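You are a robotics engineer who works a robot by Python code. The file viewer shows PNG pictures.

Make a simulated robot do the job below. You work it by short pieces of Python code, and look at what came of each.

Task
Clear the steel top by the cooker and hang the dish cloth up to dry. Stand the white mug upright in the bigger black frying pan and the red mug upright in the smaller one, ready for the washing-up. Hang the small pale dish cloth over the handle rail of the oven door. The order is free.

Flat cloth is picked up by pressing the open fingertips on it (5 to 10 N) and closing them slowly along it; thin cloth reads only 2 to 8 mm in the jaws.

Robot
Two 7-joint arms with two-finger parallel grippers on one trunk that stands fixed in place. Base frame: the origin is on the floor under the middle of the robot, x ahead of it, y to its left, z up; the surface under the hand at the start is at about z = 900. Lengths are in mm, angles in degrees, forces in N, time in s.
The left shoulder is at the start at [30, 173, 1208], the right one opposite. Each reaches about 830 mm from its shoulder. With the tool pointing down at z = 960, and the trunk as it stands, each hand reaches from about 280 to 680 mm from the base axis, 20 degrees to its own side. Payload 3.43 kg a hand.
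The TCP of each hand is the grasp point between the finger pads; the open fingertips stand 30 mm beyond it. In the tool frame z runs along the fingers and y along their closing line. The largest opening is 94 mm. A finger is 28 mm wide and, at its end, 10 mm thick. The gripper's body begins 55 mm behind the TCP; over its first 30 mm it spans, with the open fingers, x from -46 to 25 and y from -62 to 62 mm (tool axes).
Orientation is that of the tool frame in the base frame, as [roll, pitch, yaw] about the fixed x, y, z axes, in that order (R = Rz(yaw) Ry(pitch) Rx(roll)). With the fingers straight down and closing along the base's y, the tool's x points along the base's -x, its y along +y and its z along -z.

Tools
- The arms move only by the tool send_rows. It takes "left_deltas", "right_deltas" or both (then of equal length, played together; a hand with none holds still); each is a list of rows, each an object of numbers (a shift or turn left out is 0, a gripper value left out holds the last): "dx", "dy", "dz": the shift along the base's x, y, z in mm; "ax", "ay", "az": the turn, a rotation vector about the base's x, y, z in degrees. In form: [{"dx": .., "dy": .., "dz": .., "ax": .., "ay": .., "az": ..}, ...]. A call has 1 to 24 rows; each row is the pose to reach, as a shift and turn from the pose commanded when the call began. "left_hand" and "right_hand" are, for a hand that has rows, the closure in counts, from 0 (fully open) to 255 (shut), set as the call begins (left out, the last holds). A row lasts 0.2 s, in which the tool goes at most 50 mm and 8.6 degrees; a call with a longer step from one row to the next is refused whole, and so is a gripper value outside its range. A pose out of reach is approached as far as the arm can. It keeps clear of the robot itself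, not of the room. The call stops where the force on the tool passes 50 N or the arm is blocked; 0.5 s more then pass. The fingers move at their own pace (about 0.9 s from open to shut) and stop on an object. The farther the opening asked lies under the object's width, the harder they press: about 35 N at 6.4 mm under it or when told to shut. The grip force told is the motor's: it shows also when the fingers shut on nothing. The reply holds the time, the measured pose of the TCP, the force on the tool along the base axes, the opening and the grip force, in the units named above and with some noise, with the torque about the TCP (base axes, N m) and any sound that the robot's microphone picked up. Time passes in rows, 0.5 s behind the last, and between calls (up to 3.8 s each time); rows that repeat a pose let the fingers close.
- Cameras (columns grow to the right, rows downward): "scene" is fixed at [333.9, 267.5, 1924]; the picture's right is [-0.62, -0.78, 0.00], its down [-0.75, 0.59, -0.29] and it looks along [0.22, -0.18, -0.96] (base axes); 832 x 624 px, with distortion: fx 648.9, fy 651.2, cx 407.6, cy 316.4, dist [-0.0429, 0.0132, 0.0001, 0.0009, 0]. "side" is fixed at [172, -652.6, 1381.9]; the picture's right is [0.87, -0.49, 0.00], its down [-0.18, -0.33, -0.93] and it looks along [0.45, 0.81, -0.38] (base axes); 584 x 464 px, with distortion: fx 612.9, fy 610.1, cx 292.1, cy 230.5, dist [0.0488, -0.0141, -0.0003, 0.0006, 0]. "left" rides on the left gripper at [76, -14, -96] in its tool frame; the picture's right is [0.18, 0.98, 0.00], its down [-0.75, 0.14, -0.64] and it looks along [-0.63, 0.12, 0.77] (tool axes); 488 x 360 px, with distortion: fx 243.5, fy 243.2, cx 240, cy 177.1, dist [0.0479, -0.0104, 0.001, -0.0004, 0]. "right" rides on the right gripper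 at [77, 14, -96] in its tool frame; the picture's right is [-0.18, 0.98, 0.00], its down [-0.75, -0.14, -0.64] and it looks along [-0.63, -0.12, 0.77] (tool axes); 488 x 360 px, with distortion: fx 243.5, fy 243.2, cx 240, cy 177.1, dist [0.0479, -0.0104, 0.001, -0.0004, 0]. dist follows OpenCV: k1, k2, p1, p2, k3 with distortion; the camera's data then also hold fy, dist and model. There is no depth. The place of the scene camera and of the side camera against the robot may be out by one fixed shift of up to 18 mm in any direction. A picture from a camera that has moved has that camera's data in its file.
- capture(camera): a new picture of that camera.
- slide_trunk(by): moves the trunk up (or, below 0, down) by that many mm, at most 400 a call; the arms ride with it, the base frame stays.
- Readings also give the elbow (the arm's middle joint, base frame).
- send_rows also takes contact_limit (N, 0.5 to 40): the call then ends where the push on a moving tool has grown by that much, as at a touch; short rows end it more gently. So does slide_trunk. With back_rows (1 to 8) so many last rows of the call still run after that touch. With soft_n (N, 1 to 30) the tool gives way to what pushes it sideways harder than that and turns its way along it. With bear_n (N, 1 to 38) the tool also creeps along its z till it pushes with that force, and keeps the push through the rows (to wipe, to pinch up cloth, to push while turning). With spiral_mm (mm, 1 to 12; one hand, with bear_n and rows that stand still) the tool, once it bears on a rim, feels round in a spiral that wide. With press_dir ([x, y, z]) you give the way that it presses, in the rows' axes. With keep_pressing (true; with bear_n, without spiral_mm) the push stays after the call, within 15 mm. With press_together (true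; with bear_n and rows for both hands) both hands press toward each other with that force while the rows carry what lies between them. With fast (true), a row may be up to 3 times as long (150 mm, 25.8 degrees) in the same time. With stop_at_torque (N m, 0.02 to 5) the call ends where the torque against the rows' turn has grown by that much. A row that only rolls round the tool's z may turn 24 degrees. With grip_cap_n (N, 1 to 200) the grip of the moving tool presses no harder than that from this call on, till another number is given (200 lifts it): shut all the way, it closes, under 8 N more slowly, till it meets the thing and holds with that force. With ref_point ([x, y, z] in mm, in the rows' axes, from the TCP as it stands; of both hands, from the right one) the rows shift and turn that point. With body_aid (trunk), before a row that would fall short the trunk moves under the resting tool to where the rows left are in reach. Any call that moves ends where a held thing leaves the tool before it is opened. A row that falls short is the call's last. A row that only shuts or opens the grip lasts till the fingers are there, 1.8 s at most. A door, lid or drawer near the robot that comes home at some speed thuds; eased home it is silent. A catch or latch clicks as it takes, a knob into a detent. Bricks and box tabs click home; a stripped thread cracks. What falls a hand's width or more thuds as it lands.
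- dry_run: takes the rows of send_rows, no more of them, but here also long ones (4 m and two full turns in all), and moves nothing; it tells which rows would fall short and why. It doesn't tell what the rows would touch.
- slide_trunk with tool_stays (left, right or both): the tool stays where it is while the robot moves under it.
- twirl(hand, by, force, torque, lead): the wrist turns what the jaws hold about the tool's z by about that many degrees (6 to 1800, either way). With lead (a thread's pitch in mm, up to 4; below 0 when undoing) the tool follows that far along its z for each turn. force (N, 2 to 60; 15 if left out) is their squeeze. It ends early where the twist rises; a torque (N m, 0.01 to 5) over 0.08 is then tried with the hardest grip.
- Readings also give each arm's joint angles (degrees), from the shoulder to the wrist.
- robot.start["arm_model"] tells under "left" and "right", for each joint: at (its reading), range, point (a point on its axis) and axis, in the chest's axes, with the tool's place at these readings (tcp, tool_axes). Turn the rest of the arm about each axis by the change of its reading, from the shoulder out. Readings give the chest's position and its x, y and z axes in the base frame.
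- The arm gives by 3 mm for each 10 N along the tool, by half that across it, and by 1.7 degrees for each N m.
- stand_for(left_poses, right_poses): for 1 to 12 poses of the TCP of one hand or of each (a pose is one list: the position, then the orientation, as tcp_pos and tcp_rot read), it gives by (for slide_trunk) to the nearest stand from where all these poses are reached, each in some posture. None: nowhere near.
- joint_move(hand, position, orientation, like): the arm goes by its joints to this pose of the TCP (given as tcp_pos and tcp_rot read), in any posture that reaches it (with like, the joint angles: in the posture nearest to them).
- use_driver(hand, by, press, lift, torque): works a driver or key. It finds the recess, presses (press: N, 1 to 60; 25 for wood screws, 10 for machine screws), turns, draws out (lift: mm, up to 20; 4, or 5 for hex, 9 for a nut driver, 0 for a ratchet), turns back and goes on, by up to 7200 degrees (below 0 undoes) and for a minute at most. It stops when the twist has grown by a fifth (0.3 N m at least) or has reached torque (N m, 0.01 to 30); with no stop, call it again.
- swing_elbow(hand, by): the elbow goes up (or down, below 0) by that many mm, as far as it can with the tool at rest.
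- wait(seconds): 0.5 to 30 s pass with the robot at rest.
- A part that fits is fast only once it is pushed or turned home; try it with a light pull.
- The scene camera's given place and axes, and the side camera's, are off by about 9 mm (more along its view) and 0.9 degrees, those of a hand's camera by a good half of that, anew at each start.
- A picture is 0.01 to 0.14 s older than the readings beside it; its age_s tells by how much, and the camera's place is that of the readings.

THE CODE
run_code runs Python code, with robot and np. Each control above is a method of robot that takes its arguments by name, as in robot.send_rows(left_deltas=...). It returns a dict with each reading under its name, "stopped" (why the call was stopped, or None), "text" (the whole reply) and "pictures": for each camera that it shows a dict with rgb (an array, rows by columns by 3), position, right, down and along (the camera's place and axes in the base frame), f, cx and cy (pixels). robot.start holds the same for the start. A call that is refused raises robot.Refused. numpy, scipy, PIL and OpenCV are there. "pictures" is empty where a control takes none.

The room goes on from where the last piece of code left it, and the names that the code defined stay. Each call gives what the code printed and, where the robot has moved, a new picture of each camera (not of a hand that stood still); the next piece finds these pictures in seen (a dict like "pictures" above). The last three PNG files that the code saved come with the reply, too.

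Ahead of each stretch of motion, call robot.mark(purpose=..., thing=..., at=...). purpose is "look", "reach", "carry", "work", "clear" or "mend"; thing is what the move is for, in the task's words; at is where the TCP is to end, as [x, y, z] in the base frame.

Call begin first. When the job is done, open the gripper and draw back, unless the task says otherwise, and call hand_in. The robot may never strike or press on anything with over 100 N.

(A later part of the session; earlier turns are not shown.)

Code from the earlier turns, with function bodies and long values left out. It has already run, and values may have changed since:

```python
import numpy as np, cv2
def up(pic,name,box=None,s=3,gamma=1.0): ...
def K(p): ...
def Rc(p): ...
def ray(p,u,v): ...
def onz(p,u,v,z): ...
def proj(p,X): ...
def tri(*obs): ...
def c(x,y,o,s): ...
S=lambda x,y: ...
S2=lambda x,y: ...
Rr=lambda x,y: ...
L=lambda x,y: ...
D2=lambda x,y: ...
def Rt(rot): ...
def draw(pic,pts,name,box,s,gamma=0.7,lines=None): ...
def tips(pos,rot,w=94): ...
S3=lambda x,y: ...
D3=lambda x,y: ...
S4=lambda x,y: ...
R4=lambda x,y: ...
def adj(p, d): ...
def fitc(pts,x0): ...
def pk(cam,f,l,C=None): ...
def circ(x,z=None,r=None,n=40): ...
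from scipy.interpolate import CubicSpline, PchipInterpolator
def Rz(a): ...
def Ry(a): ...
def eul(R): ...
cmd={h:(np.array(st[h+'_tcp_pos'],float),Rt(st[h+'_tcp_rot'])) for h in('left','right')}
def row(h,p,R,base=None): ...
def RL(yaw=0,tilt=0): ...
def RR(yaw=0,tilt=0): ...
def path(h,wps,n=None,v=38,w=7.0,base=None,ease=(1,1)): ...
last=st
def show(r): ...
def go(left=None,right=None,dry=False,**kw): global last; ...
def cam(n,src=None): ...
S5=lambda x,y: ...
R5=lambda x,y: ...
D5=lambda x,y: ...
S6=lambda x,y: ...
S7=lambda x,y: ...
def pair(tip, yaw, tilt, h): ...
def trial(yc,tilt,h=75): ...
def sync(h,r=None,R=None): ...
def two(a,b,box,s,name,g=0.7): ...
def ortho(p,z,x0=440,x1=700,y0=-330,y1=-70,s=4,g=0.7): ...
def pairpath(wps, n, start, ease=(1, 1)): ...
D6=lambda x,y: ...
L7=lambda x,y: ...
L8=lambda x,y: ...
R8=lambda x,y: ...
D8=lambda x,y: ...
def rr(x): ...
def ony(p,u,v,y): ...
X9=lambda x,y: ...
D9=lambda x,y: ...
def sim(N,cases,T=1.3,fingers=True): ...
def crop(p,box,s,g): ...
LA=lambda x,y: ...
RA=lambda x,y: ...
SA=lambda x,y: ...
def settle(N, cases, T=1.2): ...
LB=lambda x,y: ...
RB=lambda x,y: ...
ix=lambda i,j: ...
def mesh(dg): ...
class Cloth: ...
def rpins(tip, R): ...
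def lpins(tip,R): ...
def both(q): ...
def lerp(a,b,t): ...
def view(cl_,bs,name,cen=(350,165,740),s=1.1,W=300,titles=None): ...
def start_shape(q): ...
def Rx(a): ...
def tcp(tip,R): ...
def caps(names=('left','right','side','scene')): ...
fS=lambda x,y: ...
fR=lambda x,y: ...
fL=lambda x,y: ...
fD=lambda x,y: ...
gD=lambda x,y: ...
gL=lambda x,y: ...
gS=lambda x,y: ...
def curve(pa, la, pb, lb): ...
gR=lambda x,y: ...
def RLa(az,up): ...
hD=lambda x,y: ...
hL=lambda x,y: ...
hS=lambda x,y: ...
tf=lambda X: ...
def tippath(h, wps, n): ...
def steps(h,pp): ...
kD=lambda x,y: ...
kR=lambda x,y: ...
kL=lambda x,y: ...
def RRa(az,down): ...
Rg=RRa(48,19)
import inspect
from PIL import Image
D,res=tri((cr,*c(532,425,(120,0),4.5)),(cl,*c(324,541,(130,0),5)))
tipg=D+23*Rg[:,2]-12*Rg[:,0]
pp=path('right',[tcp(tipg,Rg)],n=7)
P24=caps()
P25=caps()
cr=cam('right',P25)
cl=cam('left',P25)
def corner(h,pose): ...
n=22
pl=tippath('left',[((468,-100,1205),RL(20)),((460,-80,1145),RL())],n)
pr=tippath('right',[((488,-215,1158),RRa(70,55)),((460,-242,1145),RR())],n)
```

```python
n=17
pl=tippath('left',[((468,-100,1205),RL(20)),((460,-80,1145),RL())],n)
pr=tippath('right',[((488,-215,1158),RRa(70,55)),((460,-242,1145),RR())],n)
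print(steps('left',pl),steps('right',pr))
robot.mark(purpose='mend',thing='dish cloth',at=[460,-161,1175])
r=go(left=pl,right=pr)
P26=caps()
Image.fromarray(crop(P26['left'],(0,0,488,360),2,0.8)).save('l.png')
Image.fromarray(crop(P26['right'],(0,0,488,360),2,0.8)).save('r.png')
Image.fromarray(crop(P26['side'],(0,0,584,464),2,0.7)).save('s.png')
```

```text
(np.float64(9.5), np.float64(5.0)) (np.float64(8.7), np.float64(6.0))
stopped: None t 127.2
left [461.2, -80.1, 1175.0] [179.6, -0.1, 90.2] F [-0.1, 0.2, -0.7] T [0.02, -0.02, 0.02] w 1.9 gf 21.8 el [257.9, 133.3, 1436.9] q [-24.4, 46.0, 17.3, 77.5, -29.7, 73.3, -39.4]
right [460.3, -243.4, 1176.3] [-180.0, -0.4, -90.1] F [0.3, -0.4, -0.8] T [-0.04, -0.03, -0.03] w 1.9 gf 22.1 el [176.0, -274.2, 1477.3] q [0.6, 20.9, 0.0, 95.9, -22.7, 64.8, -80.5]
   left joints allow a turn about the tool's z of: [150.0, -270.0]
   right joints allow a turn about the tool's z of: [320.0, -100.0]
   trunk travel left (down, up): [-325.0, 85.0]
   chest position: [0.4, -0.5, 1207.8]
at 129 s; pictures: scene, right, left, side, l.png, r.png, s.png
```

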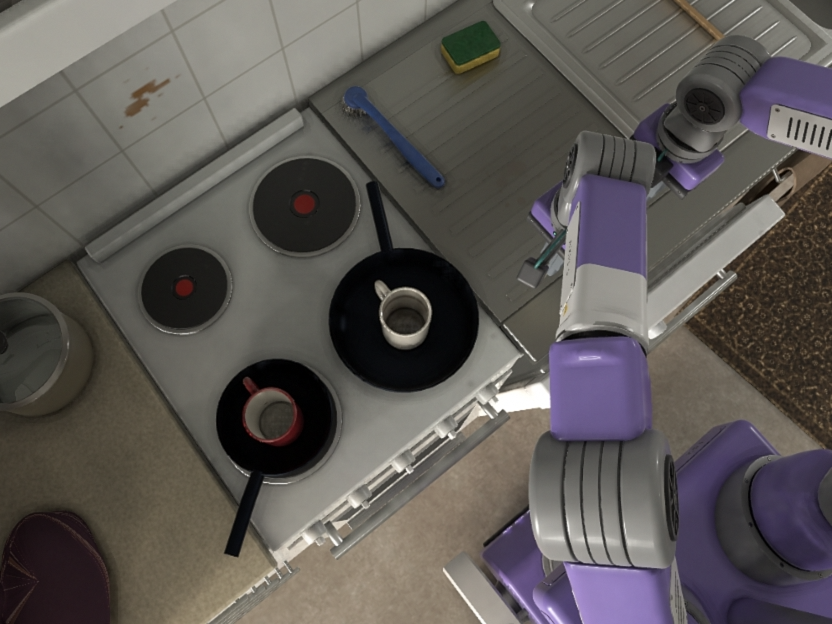

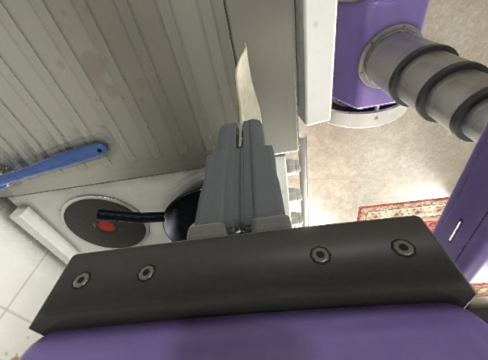

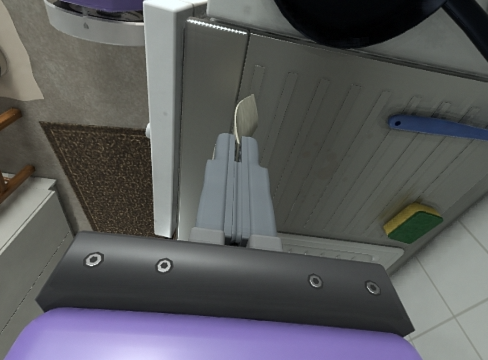

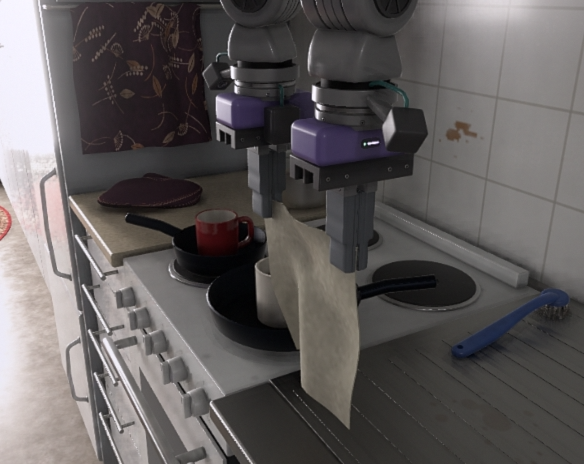

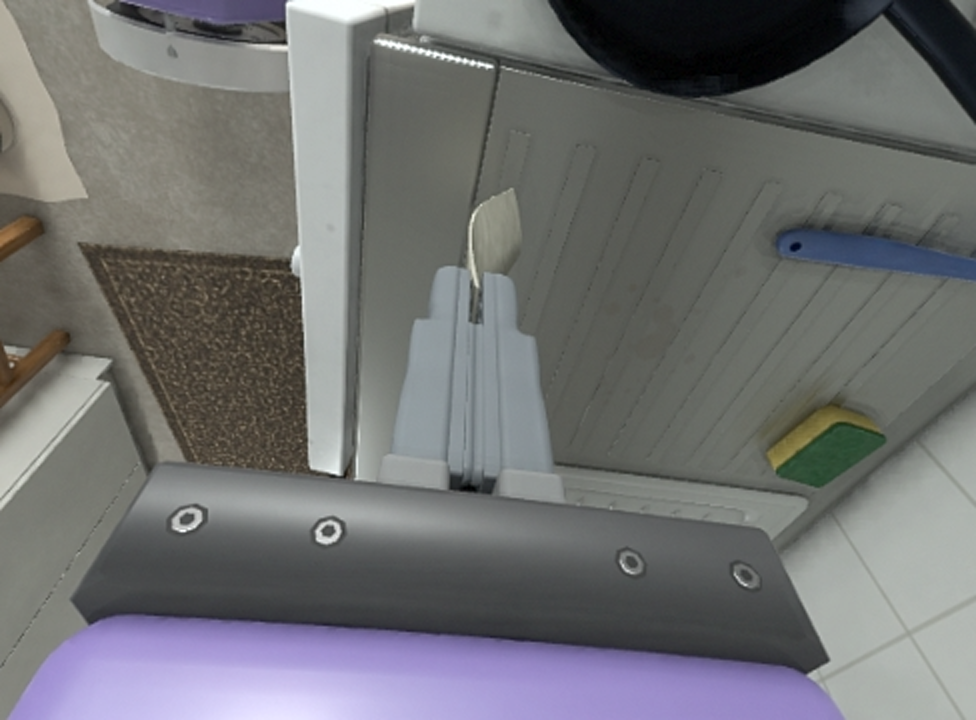

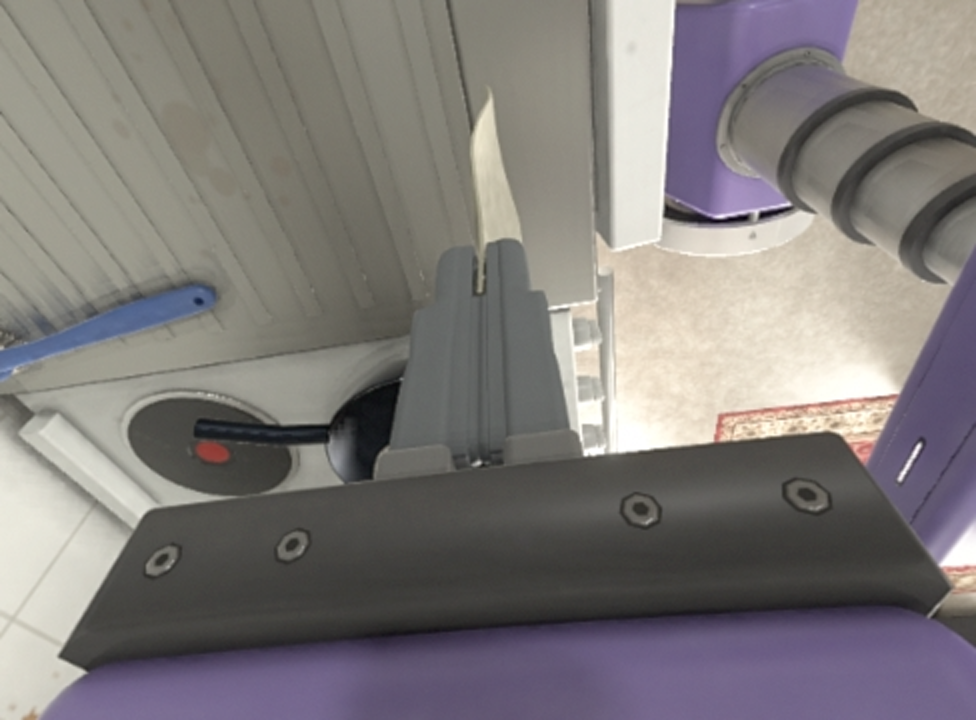

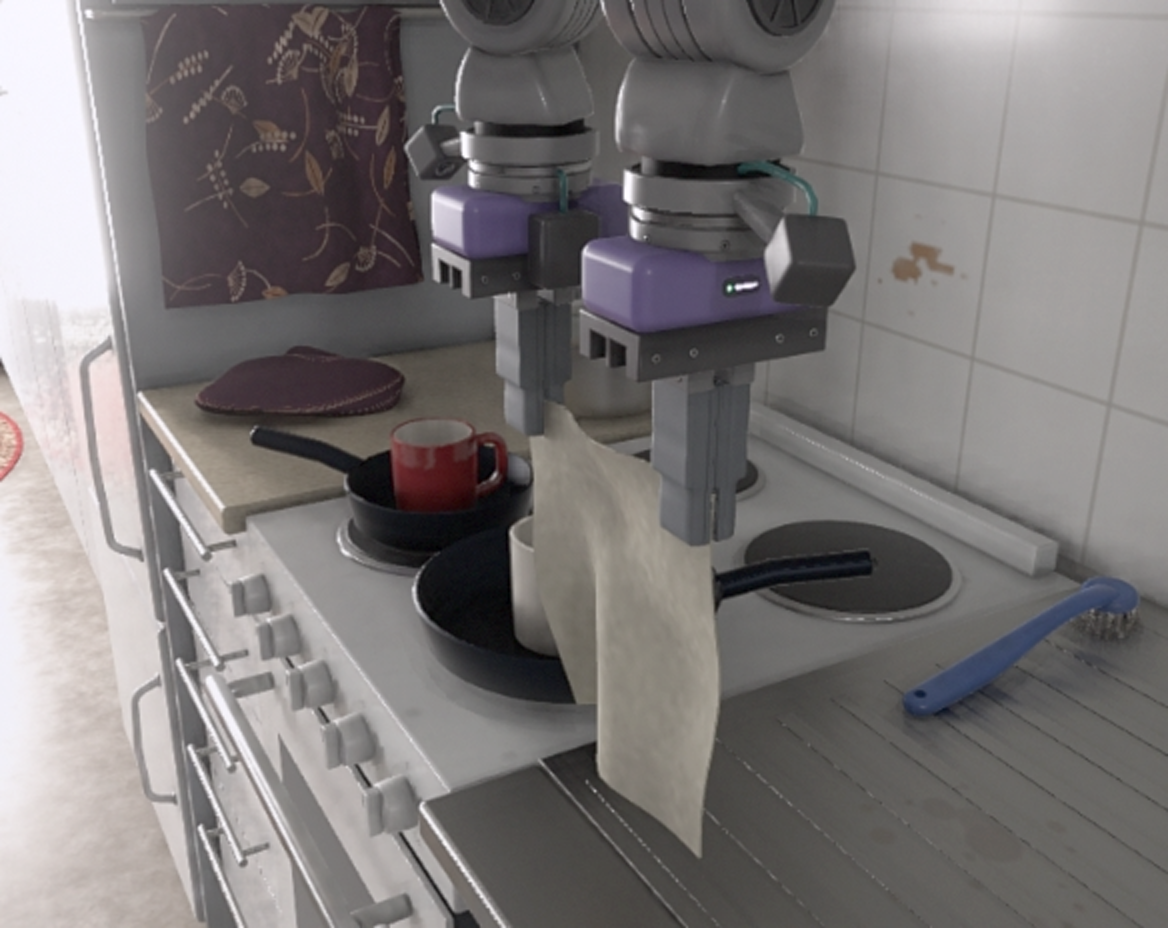

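```python
P27=caps()
cs=cam('side',P27);cl=cam('left',P27);cr=cam('right',P27)
draw(cs,None,'s.png',(230,170,400,450),4,0.7)
draw(cl,None,'l.png',(190,60,310,180),8,0.8)
draw(cr,None,'r.png',(190,25,310,145),8,0.8)
```

```text
at 129 s; pictures: s.png, l.png, r.png
```

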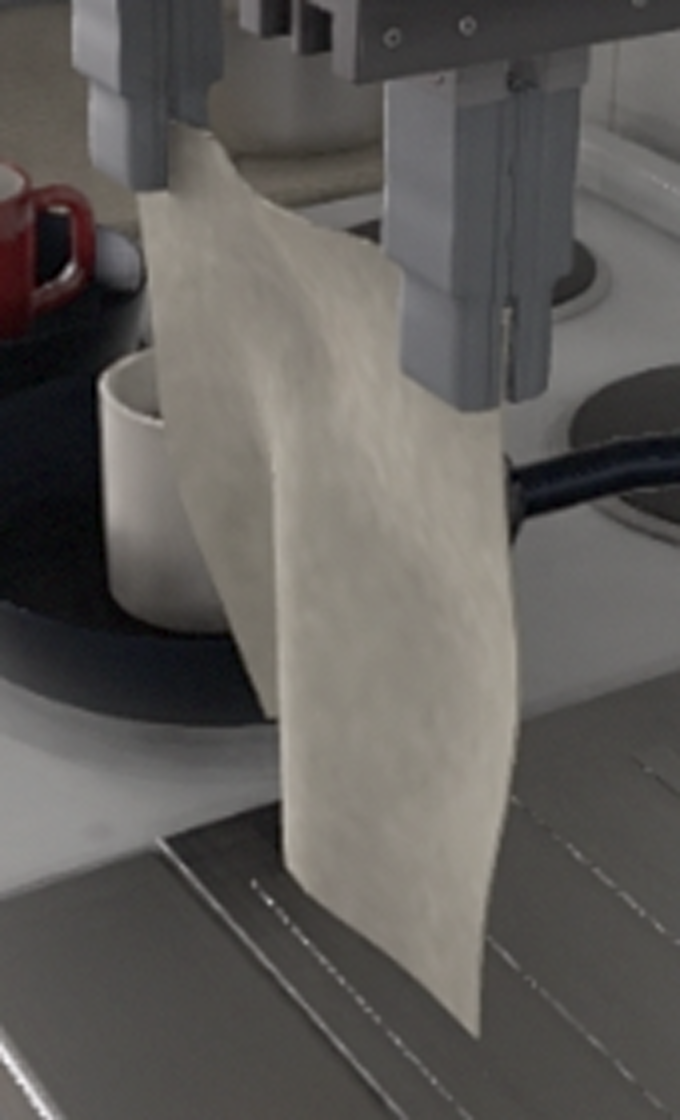

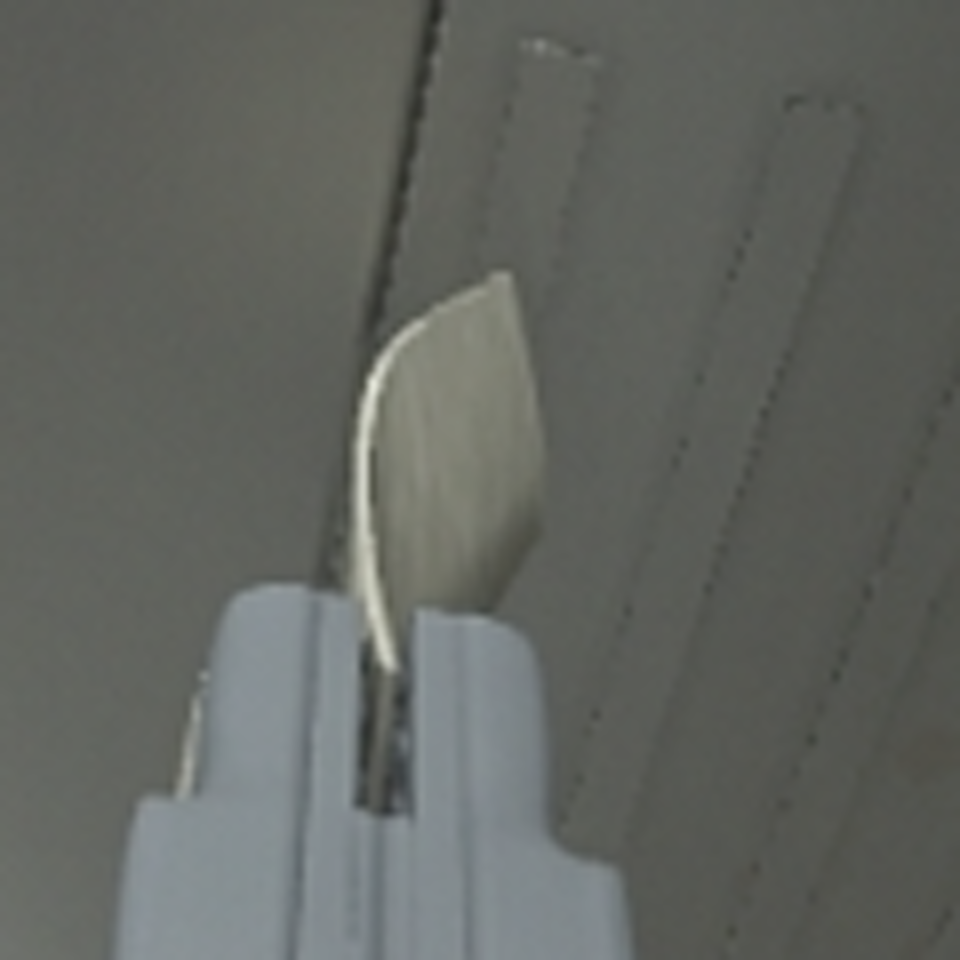

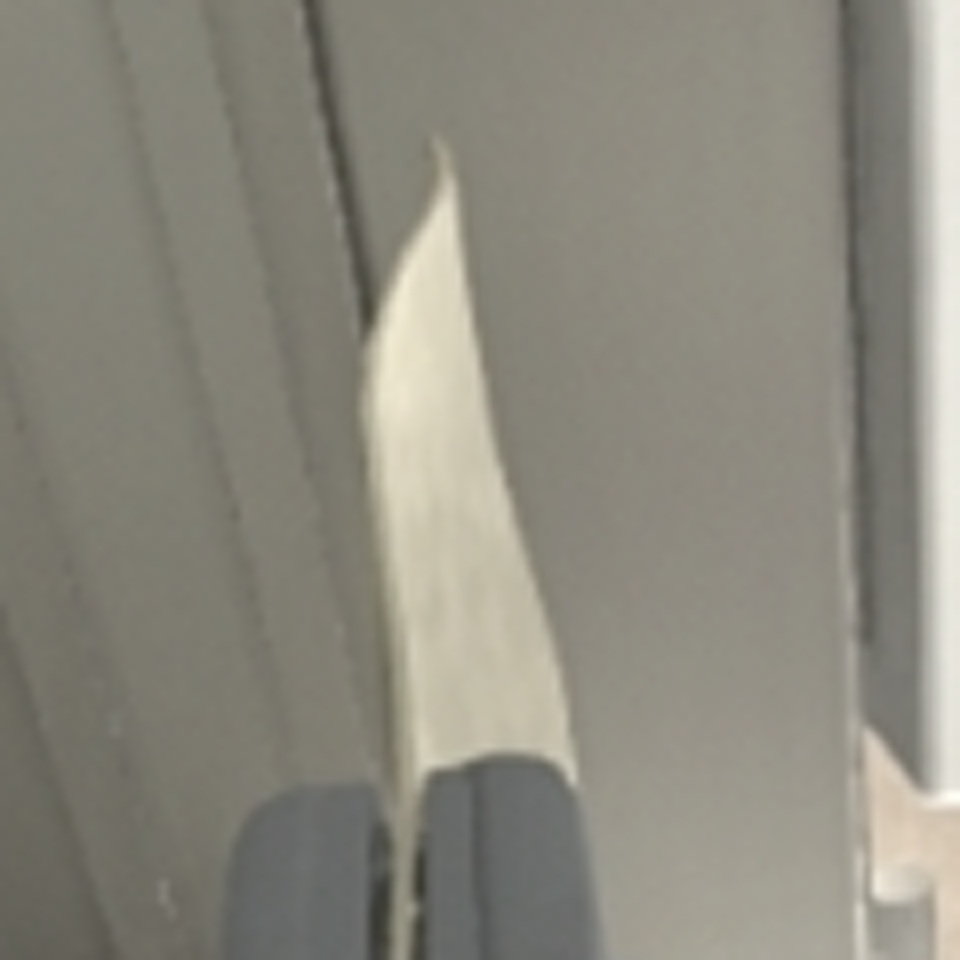

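```python
So,Ss=(230,170),4
print('R hem',tri((cs,*c(478,1038,So,Ss)),(cr,*c(437,133,(190,25),8))))
print('L hem',tri((cs,*c(268,718,So,Ss)),(cl,*c(505,272,(190,60),8))))
print('bulge',tri((cs,*c(288,868,So,Ss)),(cr,*c(575,770,(190,25),8))))
print('bulge L',tri((cs,*c(288,868,So,Ss)),(cl,*c(203,680,(190,60),8))))
print('R edge',tri((cs,*c(520,690,So,Ss)),(cr,*c(365,390,(190,25),8))))
print('L edge',tri((cs,*c(165,440,So,Ss)),(cl,*c(365,420,(190,60),8))))
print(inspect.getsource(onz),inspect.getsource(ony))
def onx(p,u,v,x):
    o,d=ray(p,u,v);return (o+d*(x-o[0])/d[0]).round(1)
for pt in [(175,120),(207,130),(255,195),(315,225),(385,247),(507,310),(500,410),(140,192)]:
    print(pt,onx(cs,*c(*pt,So,Ss),461))
```

```text
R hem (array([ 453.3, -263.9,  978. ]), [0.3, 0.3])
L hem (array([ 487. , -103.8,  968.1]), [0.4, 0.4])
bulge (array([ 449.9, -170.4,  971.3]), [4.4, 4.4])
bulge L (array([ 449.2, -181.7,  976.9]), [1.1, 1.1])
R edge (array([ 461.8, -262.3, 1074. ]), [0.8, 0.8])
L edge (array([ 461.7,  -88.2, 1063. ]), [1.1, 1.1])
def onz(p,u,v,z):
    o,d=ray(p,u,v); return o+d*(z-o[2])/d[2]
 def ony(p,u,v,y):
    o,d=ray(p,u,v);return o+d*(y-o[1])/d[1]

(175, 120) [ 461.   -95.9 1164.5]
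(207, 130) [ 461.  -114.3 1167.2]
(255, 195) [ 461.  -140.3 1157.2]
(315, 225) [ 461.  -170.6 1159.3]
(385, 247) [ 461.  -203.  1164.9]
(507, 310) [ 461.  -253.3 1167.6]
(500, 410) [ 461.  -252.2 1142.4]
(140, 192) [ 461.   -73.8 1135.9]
at 129 s; pictures: none, as the robot has not moved
```

```python
v1L=np.array([-34.2,0,7.8]);v1R=np.array([-39.4,0,11.3])
def pair2(x,y,z,tilt,rl,rr,d,dz=0):
    Rl=Ry(-tilt)@Rx(rl)@RL();Rr_=Ry(-tilt)@Rx(rr)@RR();m=np.array([x,y,z],float)
    up=Ry(-tilt)@np.array([0,0,1.])
    return (m+[0,d/2,0]+dz/2*up-Rl@v1L,Rl),(m-[0,d/2,0]-dz/2*up-Rr_@v1R,Rr_)
def pp2(wps,n,start,ease=(1,1)):
    W=np.array([start]+wps,float)
    seg=np.maximum(np.linalg.norm(np.diff(W[:,:3],axis=0),axis=1),4*np.abs(np.diff(W[:,3:6],axis=0)).max(1))+1e-6
    s=np.r_[0,np.cumsum(seg)];f=PchipInterpolator(s,W)
    k=np.arange(n)+.5;ramp=min(4,n/2.5)
    sp=np.minimum(1,np.minimum(k/ramp if ease[0] else 9,(n-k)/ramp if ease[1] else 9));t=np.clip(np.cumsum(sp)/sp.sum()*s[-1],0,s[-1])
    Q=f(t);pp=[pair2(*q) for q in Q]
    return [p[0] for p in pp],[p[1] for p in pp],Q
a=cmd['left'][0]+cmd['left'][1]@v1L;b=cmd['right'][0]+cmd['right'][1]@v1R
print(a,b)
S0=(460,(a[1]+b[1])/2,(a[2]+b[2])/2,0,0,0,a[1]-b[1],a[2]-b[2]);print(S0)
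print(Rx(10)@np.array([0,0,-1.]))
def seq(YC,rl,rr,tf):
    return [(420,-90,1150,3,rl,rr,96,0),(385,20,1120,8,rl,rr,96,0),(365,YC-30,1060,14,rl,rr,96,0),(360,YC,1000,18,rl,rr,96,0),(360,YC,940,18,rl,rr,96,0),(358,YC,875,18,rl,rr,96,0),(325,YC,850,22,rl,rr,96,0),(305,YC,810,tf,rl,rr,96,0),(305,YC,778,tf,rl,rr,96,0)]
for YC in (165,200):
  for rl,rr in ((0,0),(6,0),(10,2),(13,4)):
    for tf in (22,30):
        pp=[pair2(*q) for q in seq(YC,rl,rr,tf)]
        print(YC,rl,rr,tf,go(left=[p[0] for p in pp],right=[p[1] for p in pp],dry=True)[:330].replace('\n',' | '))
```

```text
[ 460.  -114.2 1167.2] [ 460.  -202.6 1163.7]
(460, np.float64(-158.4), np.float64(1165.45), 0, 0, 0, np.float64(88.40000000000002), np.float64(3.5))
[ 0.          0.17364818 -0.98480775]
165 0 0 22 every row is in reach
165 0 0 30 every row is in reach
165 6 0 22 every row is in reach
165 6 0 30 left hand would fall short: row 8, 9 (row 8: joint 5 at its end (1 is at the shoulder); short by 17.0 mm and 3.0 degrees; another posture of the arm reaches the last pose; with body_aid the robot looks for a place from which the rows are in reach)
165 10 2 22 left hand would fall short: row 7 (row 7: the arm would meet the other arm; short by 12.0 mm and 1.0 degrees; another posture of the arm reaches the last pose; with body_aid the robot looks for a place from which the rows are in reach)
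165 10 2 30 left hand would fall short: row 7, 8, 9 (row 7: the arm would meet the other arm; short by 12.0 mm and 1.0 degrees; another posture of the arm reaches the last pose; with body_aid the robot looks for a place from which the rows are in reach)
165 13 4 22 left hand would fall short: row 7 (row 7: the arm would meet the other arm; short by 12.0 mm and 1.0 degrees; another posture of the arm reaches the last pose; with body_aid the robot looks for a place from which the rows are in reach)
165 13 4 30 left hand would fall short: row 7, 8, 9 (row 7: the arm would meet the other arm; short by 12.0 mm and 1.0 degrees; another posture of the arm reaches the last pose; with body_aid the robot looks for a place from which the rows are in reach)
200 0 0 22 left hand would fall short: row 8 (row 8: the arm would meet the other arm; short by 35.0 mm and 0.0 degrees; another posture of the arm reaches the last pose; with body_aid the robot looks for a place from which the rows are in reach)
200 0 0 30 left hand would fall short: row 8 (row 8: the arm would meet the other arm; short by 35.0 mm and 6.0 degrees; another posture of the arm reaches the last pose; with body_aid the robot looks for a place from which the rows are in reach)
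200 6 0 22 left hand would fall short: row 8 (row 8: the arm would meet the other arm; short by 35.0 mm and 0.0 degrees; another posture of the arm reaches the last pose; with body_aid the robot looks for a place from which the rows are in reach)
200 6 0 30 left hand would fall short: row 8, 9 (row 8: joint 5 at its end (1 is at the shoulder); short by 8.0 mm and 1.0 degrees; another posture of the arm reaches the last pose; with body_aid the robot looks for a place from which the rows are in reach)
200 10 2 22 every row is in reach
200 10 2 30 left hand would fall short: row 8, 9 (row 8: joint 5 at its end (1 is at the shoulder); short by 18.0 mm and 3.0 degrees; another posture of the arm reaches the last pose; with body_aid the robot looks for a place from which the rows are in reach)
200 13 4 22 every row is in reach
200 13 4 30 left hand would fall short: row 8, 9 (row 8: joint 5 at its end (1 is at the shoulder); short by 18.0 mm and 3.0 degrees; another posture of the arm reaches the last pose; with body_aid the robot looks for a place from which the rows are in reach)
at 129 s; pictures: scene, side
```

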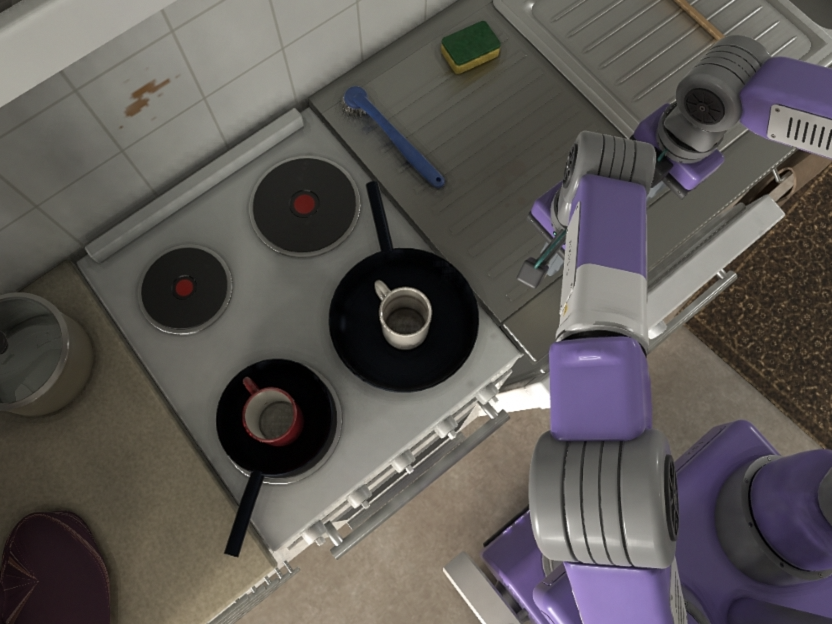

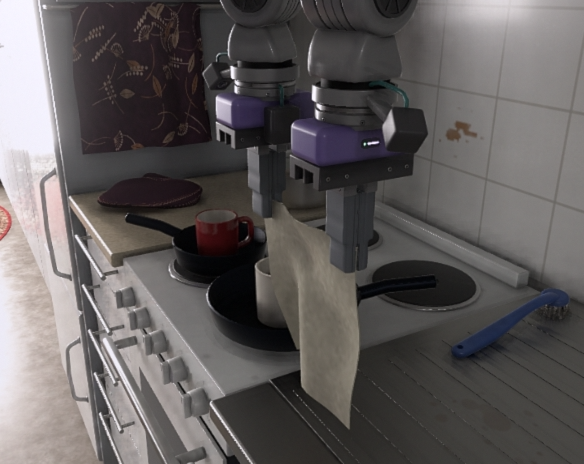

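```python
YC=170
pl,pr,Q=pp2([(422,-85,1158,3,6,0.5,93,1),(385,25,1138,8,11,1,95,0),(358,YC,1092,16,11,1,95,0)],20,S0)
print(steps('left',pl),steps('right',pr))
t=go(left=pl,right=pr,dry=True);print(t)
if 'every row' in t:
    robot.mark(purpose='carry',thing='dish cloth',at=[358,YC,1100])
    r=go(left=pl,right=pr);S1=tuple(Q[-1])
```

```text
(np.float64(22.4), np.float64(1.7)) (np.float64(22.4), np.float64(1.2))
every row is in reach
stopped: None t 133.9
left [353.6, 249.3, 1104.4] [163.4, -10.8, 93.0] F [0.4, -0.2, -0.3] T [0.02, 0.06, 0.0] w 1.9 gf 22.4 el [94.5, 281.4, 1506.8] q [-2.1, 5.4, -3.0, 139.0, -63.6, 33.7, -38.1]
right [356.3, 82.4, 1103.0] [-164.1, 0.6, -89.8] F [-0.5, -0.4, 0.2] T [0.02, 0.01, -0.01] w 1.9 gf 21.8 el [185.3, -124.6, 1487.5] q [-41.6, 34.4, 4.3, 117.9, -46.1, 39.6, -8.6]
   left joints allow a turn about the tool's z of: [130.0, -210.0]
   right joints allow a turn about the tool's z of: [250.0, -180.0]
   trunk travel left (down, up): [-325.0, 85.0]
   chest position: [0.4, -0.6, 1207.8]
at 134 s; pictures: scene, right, left, side
```

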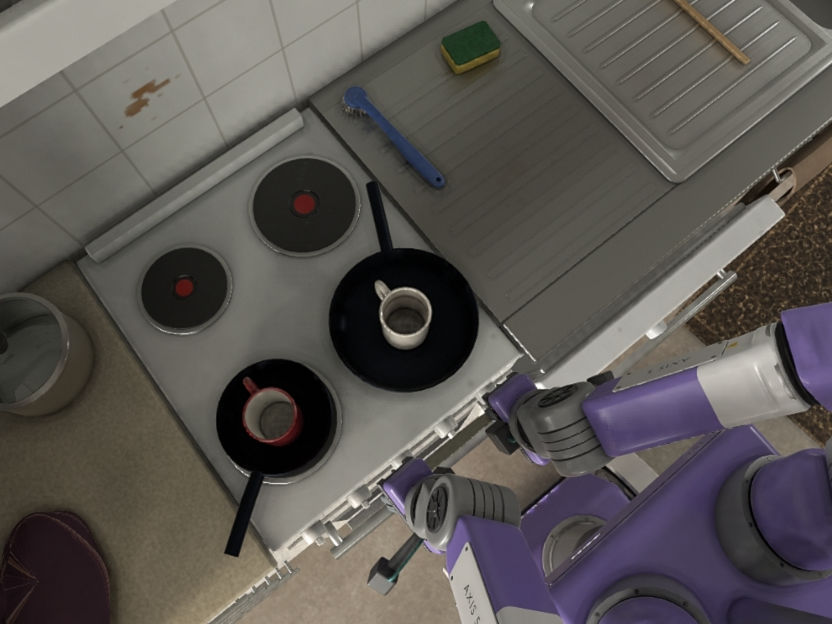

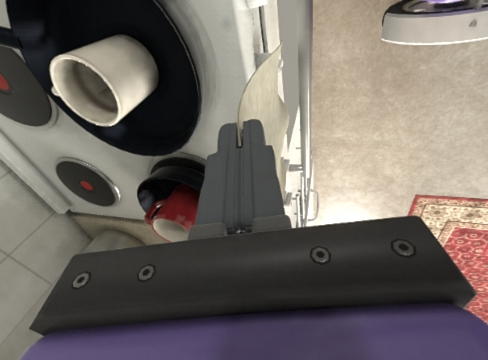

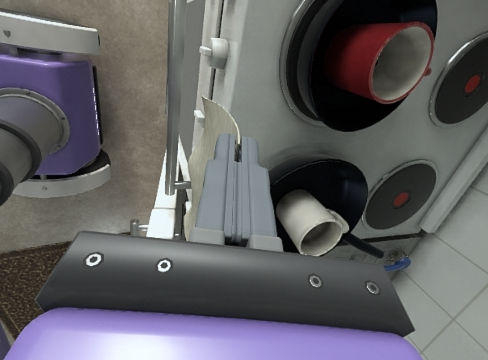

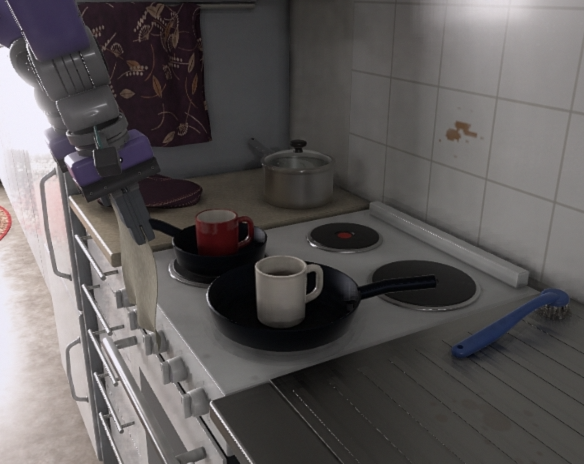

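```python
P28=caps()
cs=cam('side',P28);cl=cam('left',P28);cr=cam('right',P28)
draw(cs,None,'s.png',(80,180,210,380),5.5,0.6)
draw(cl,None,'l.png',(150,80,290,260),6,0.8)
draw(cr,None,'r.png',(200,25,330,225),5.5,0.9)
```

```text
at 135 s; pictures: s.png, l.png, r.png
```

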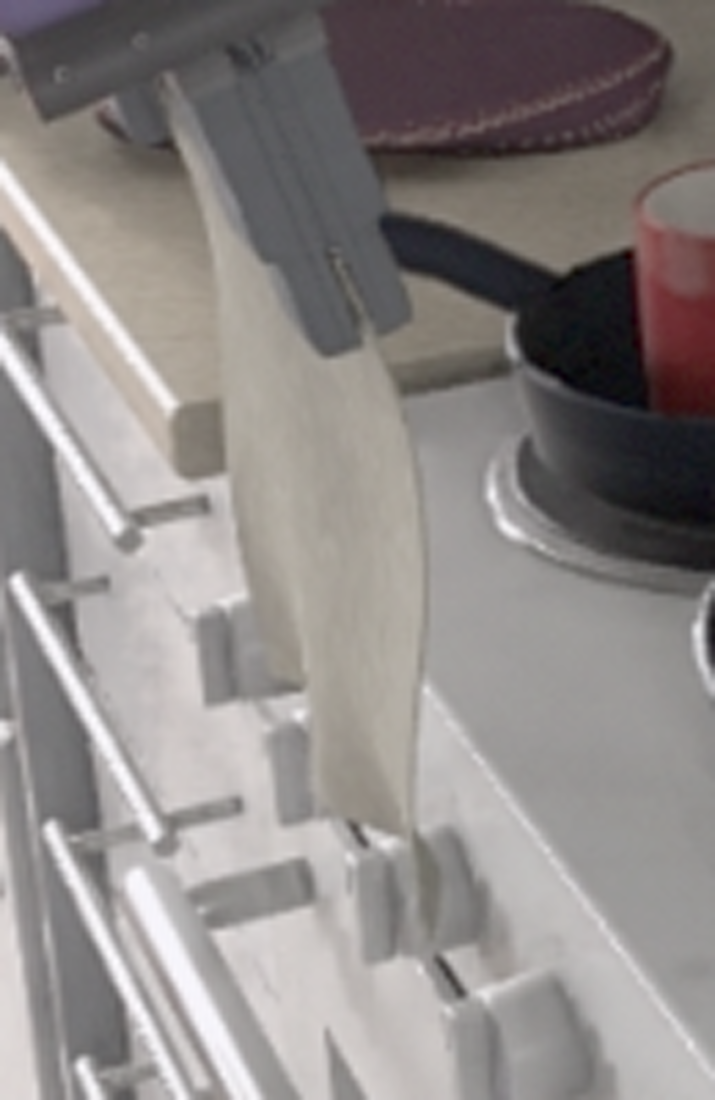

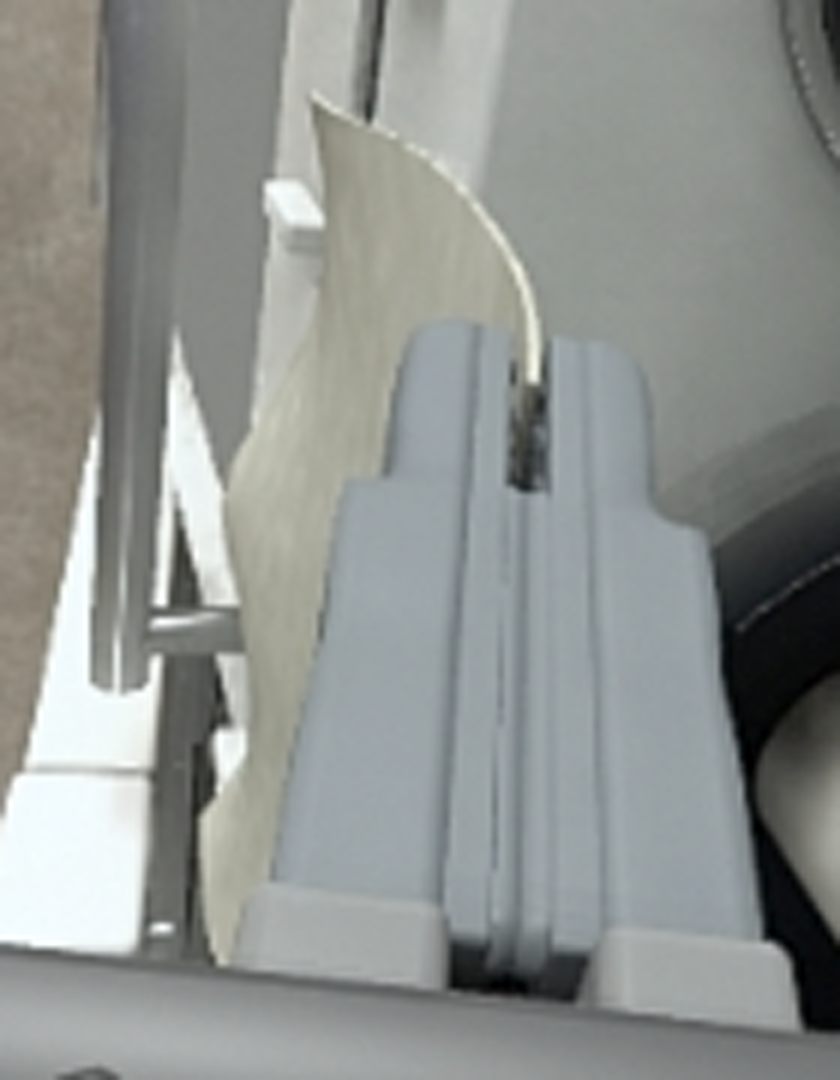

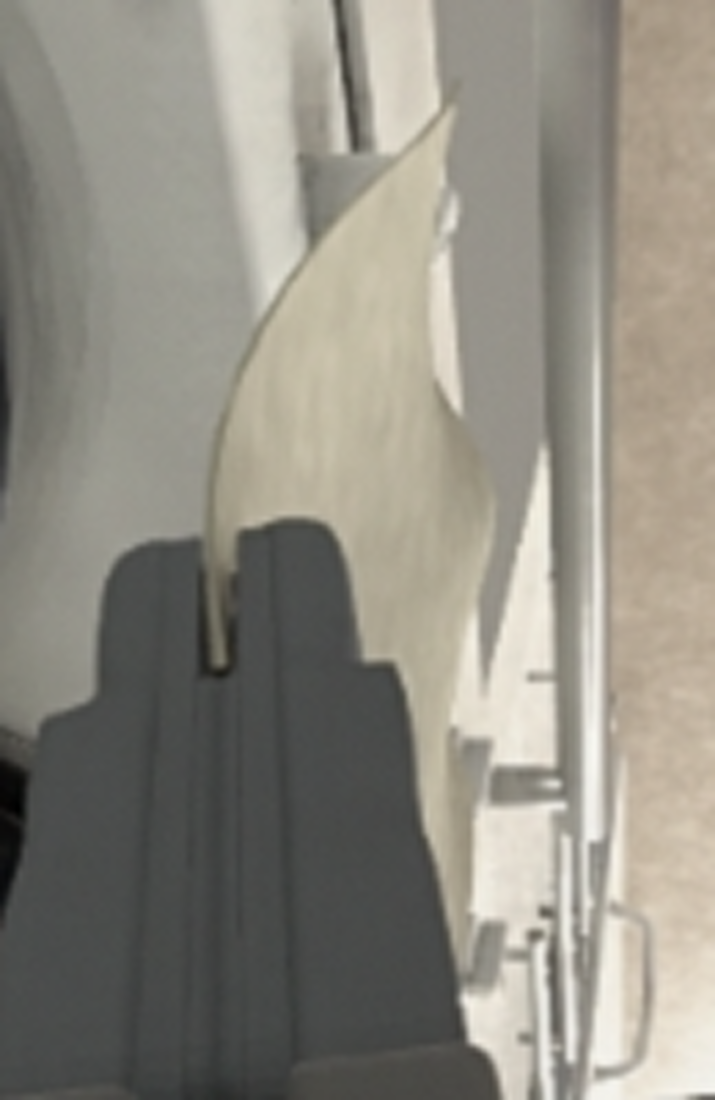

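```python
print('R hem',tri((cs,*c(433,955,(80,180),5.5)),(cr,*c(459,80,(200,25),5.5))))
print('L hem',tri((cs,*c(272,682,(80,180),5.5)),(cl,*c(312,93,(150,80),6))))
print('bulge',tri((cl,*c(226,500,(150,80),6)),(cr,*c(495,510,(200,25),5.5))))
for pt in [(312,93),(325,200),(318,300),(280,385),(226,500),(243,640),(245,760),(200,825)]:
    print('L',onz(cl,*c(*pt,(150,80),6),901).round(1))
for pt in [(459,80),(435,230),(432,340),(460,415),(495,510),(470,630),(450,730)]:
    print('R',onz(cr,*c(*pt,(200,25),5.5),901).round(1))
print(last['left_tcp_pos'],last['right_tcp_pos'])
```

```text
R hem (array([363.8,  69.4, 902.9]), [0.4, 0.4])
L hem (array([374.9, 252.5, 891.6]), [2.4, 2.4])
bulge (array([363.9, 160.2, 900.2]), [1.5, 1.5])
L [375.4 254.1 901. ]
L [380.4 232.6 901. ]
L [381.4 210.4 901. ]
L [375.  189.8 901. ]
L [365.3 160.5 901. ]
L [372.6 121.8 901. ]
L [376.4  84.9 901. ]
L [366.5  64.3 901. ]
R [364.5  69.7 901. ]
R [371.1  96.1 901. ]
R [373.6 118.6 901. ]
R [368.7 135.9 901. ]
R [362.2 159.6 901. ]
R [370.2 192.6 901. ]
R [377.6 224.3 901. ]
[353.6, 249.3, 1104.4] [356.3, 82.4, 1103.0]
at 135 s; pictures: none, as the robot has not moved
```

```python
pl,pr,Q=pp2([(353,YC,1058,16,11,1,95,0),(354,YC,1032,16,11,1,95,0),(366,YC,985,16,11,1,95,0),(367,YC,932,16,11,1,95,0)],20,S1)
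print(steps('left',pl),steps('right',pr))
t=go(left=pl,right=pr,dry=True);print(t)
if 'every row' in t:
    robot.mark(purpose='carry',thing='dish cloth',at=[366,YC,942])
    r=go(left=pl,right=pr);S2=tuple(Q[-1])
    P29=caps()
    cs=cam('side',P29);cl=cam('left',P29);cr=cam('right',P29)
    draw(cs,None,'s.png',(70,250,230,464),5,0.7)
    draw(cl,None,'l.png',(130,60,290,260),5.5,0.8)
    draw(cr,None,'r.png',(190,10,350,225),5,0.9)
```

```text
(np.float64(10.3), np.float64(0.0)) (np.float64(10.3), np.float64(0.0))
every row is in reach
stopped: None t 139.1
left [364.1, 248.2, 943.3] [163.3, -10.7, 92.9] F [-0.6, -0.3, 0.9] T [-0.02, 0.04, 0.01] w 1.9 gf 22.5 el [245.6, 289.2, 1418.1] q [9.1, 36.3, -2.9, 138.3, -125.0, 30.4, 21.2]
right [362.6, 81.8, 943.9] [-164.1, 0.6, -89.8] F [0.2, 0.5, 0.4] T [0.01, 0.06, 0.01] w 1.9 gf 22.0 el [221.1, -10.3, 1414.1] q [-51.5, 59.1, -15.3, 117.9, -67.0, 13.0, 17.0]
   left joints allow a turn about the tool's z of: [240.0, -210.0]
   right joints allow a turn about the tool's z of: [280.0, -200.0]
   trunk travel left (down, up): [-325.0, 85.0]
   chest position: [0.5, -0.5, 1207.8]
at 139 s; pictures: scene, right, left, side, s.png, l.png, r.png
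```

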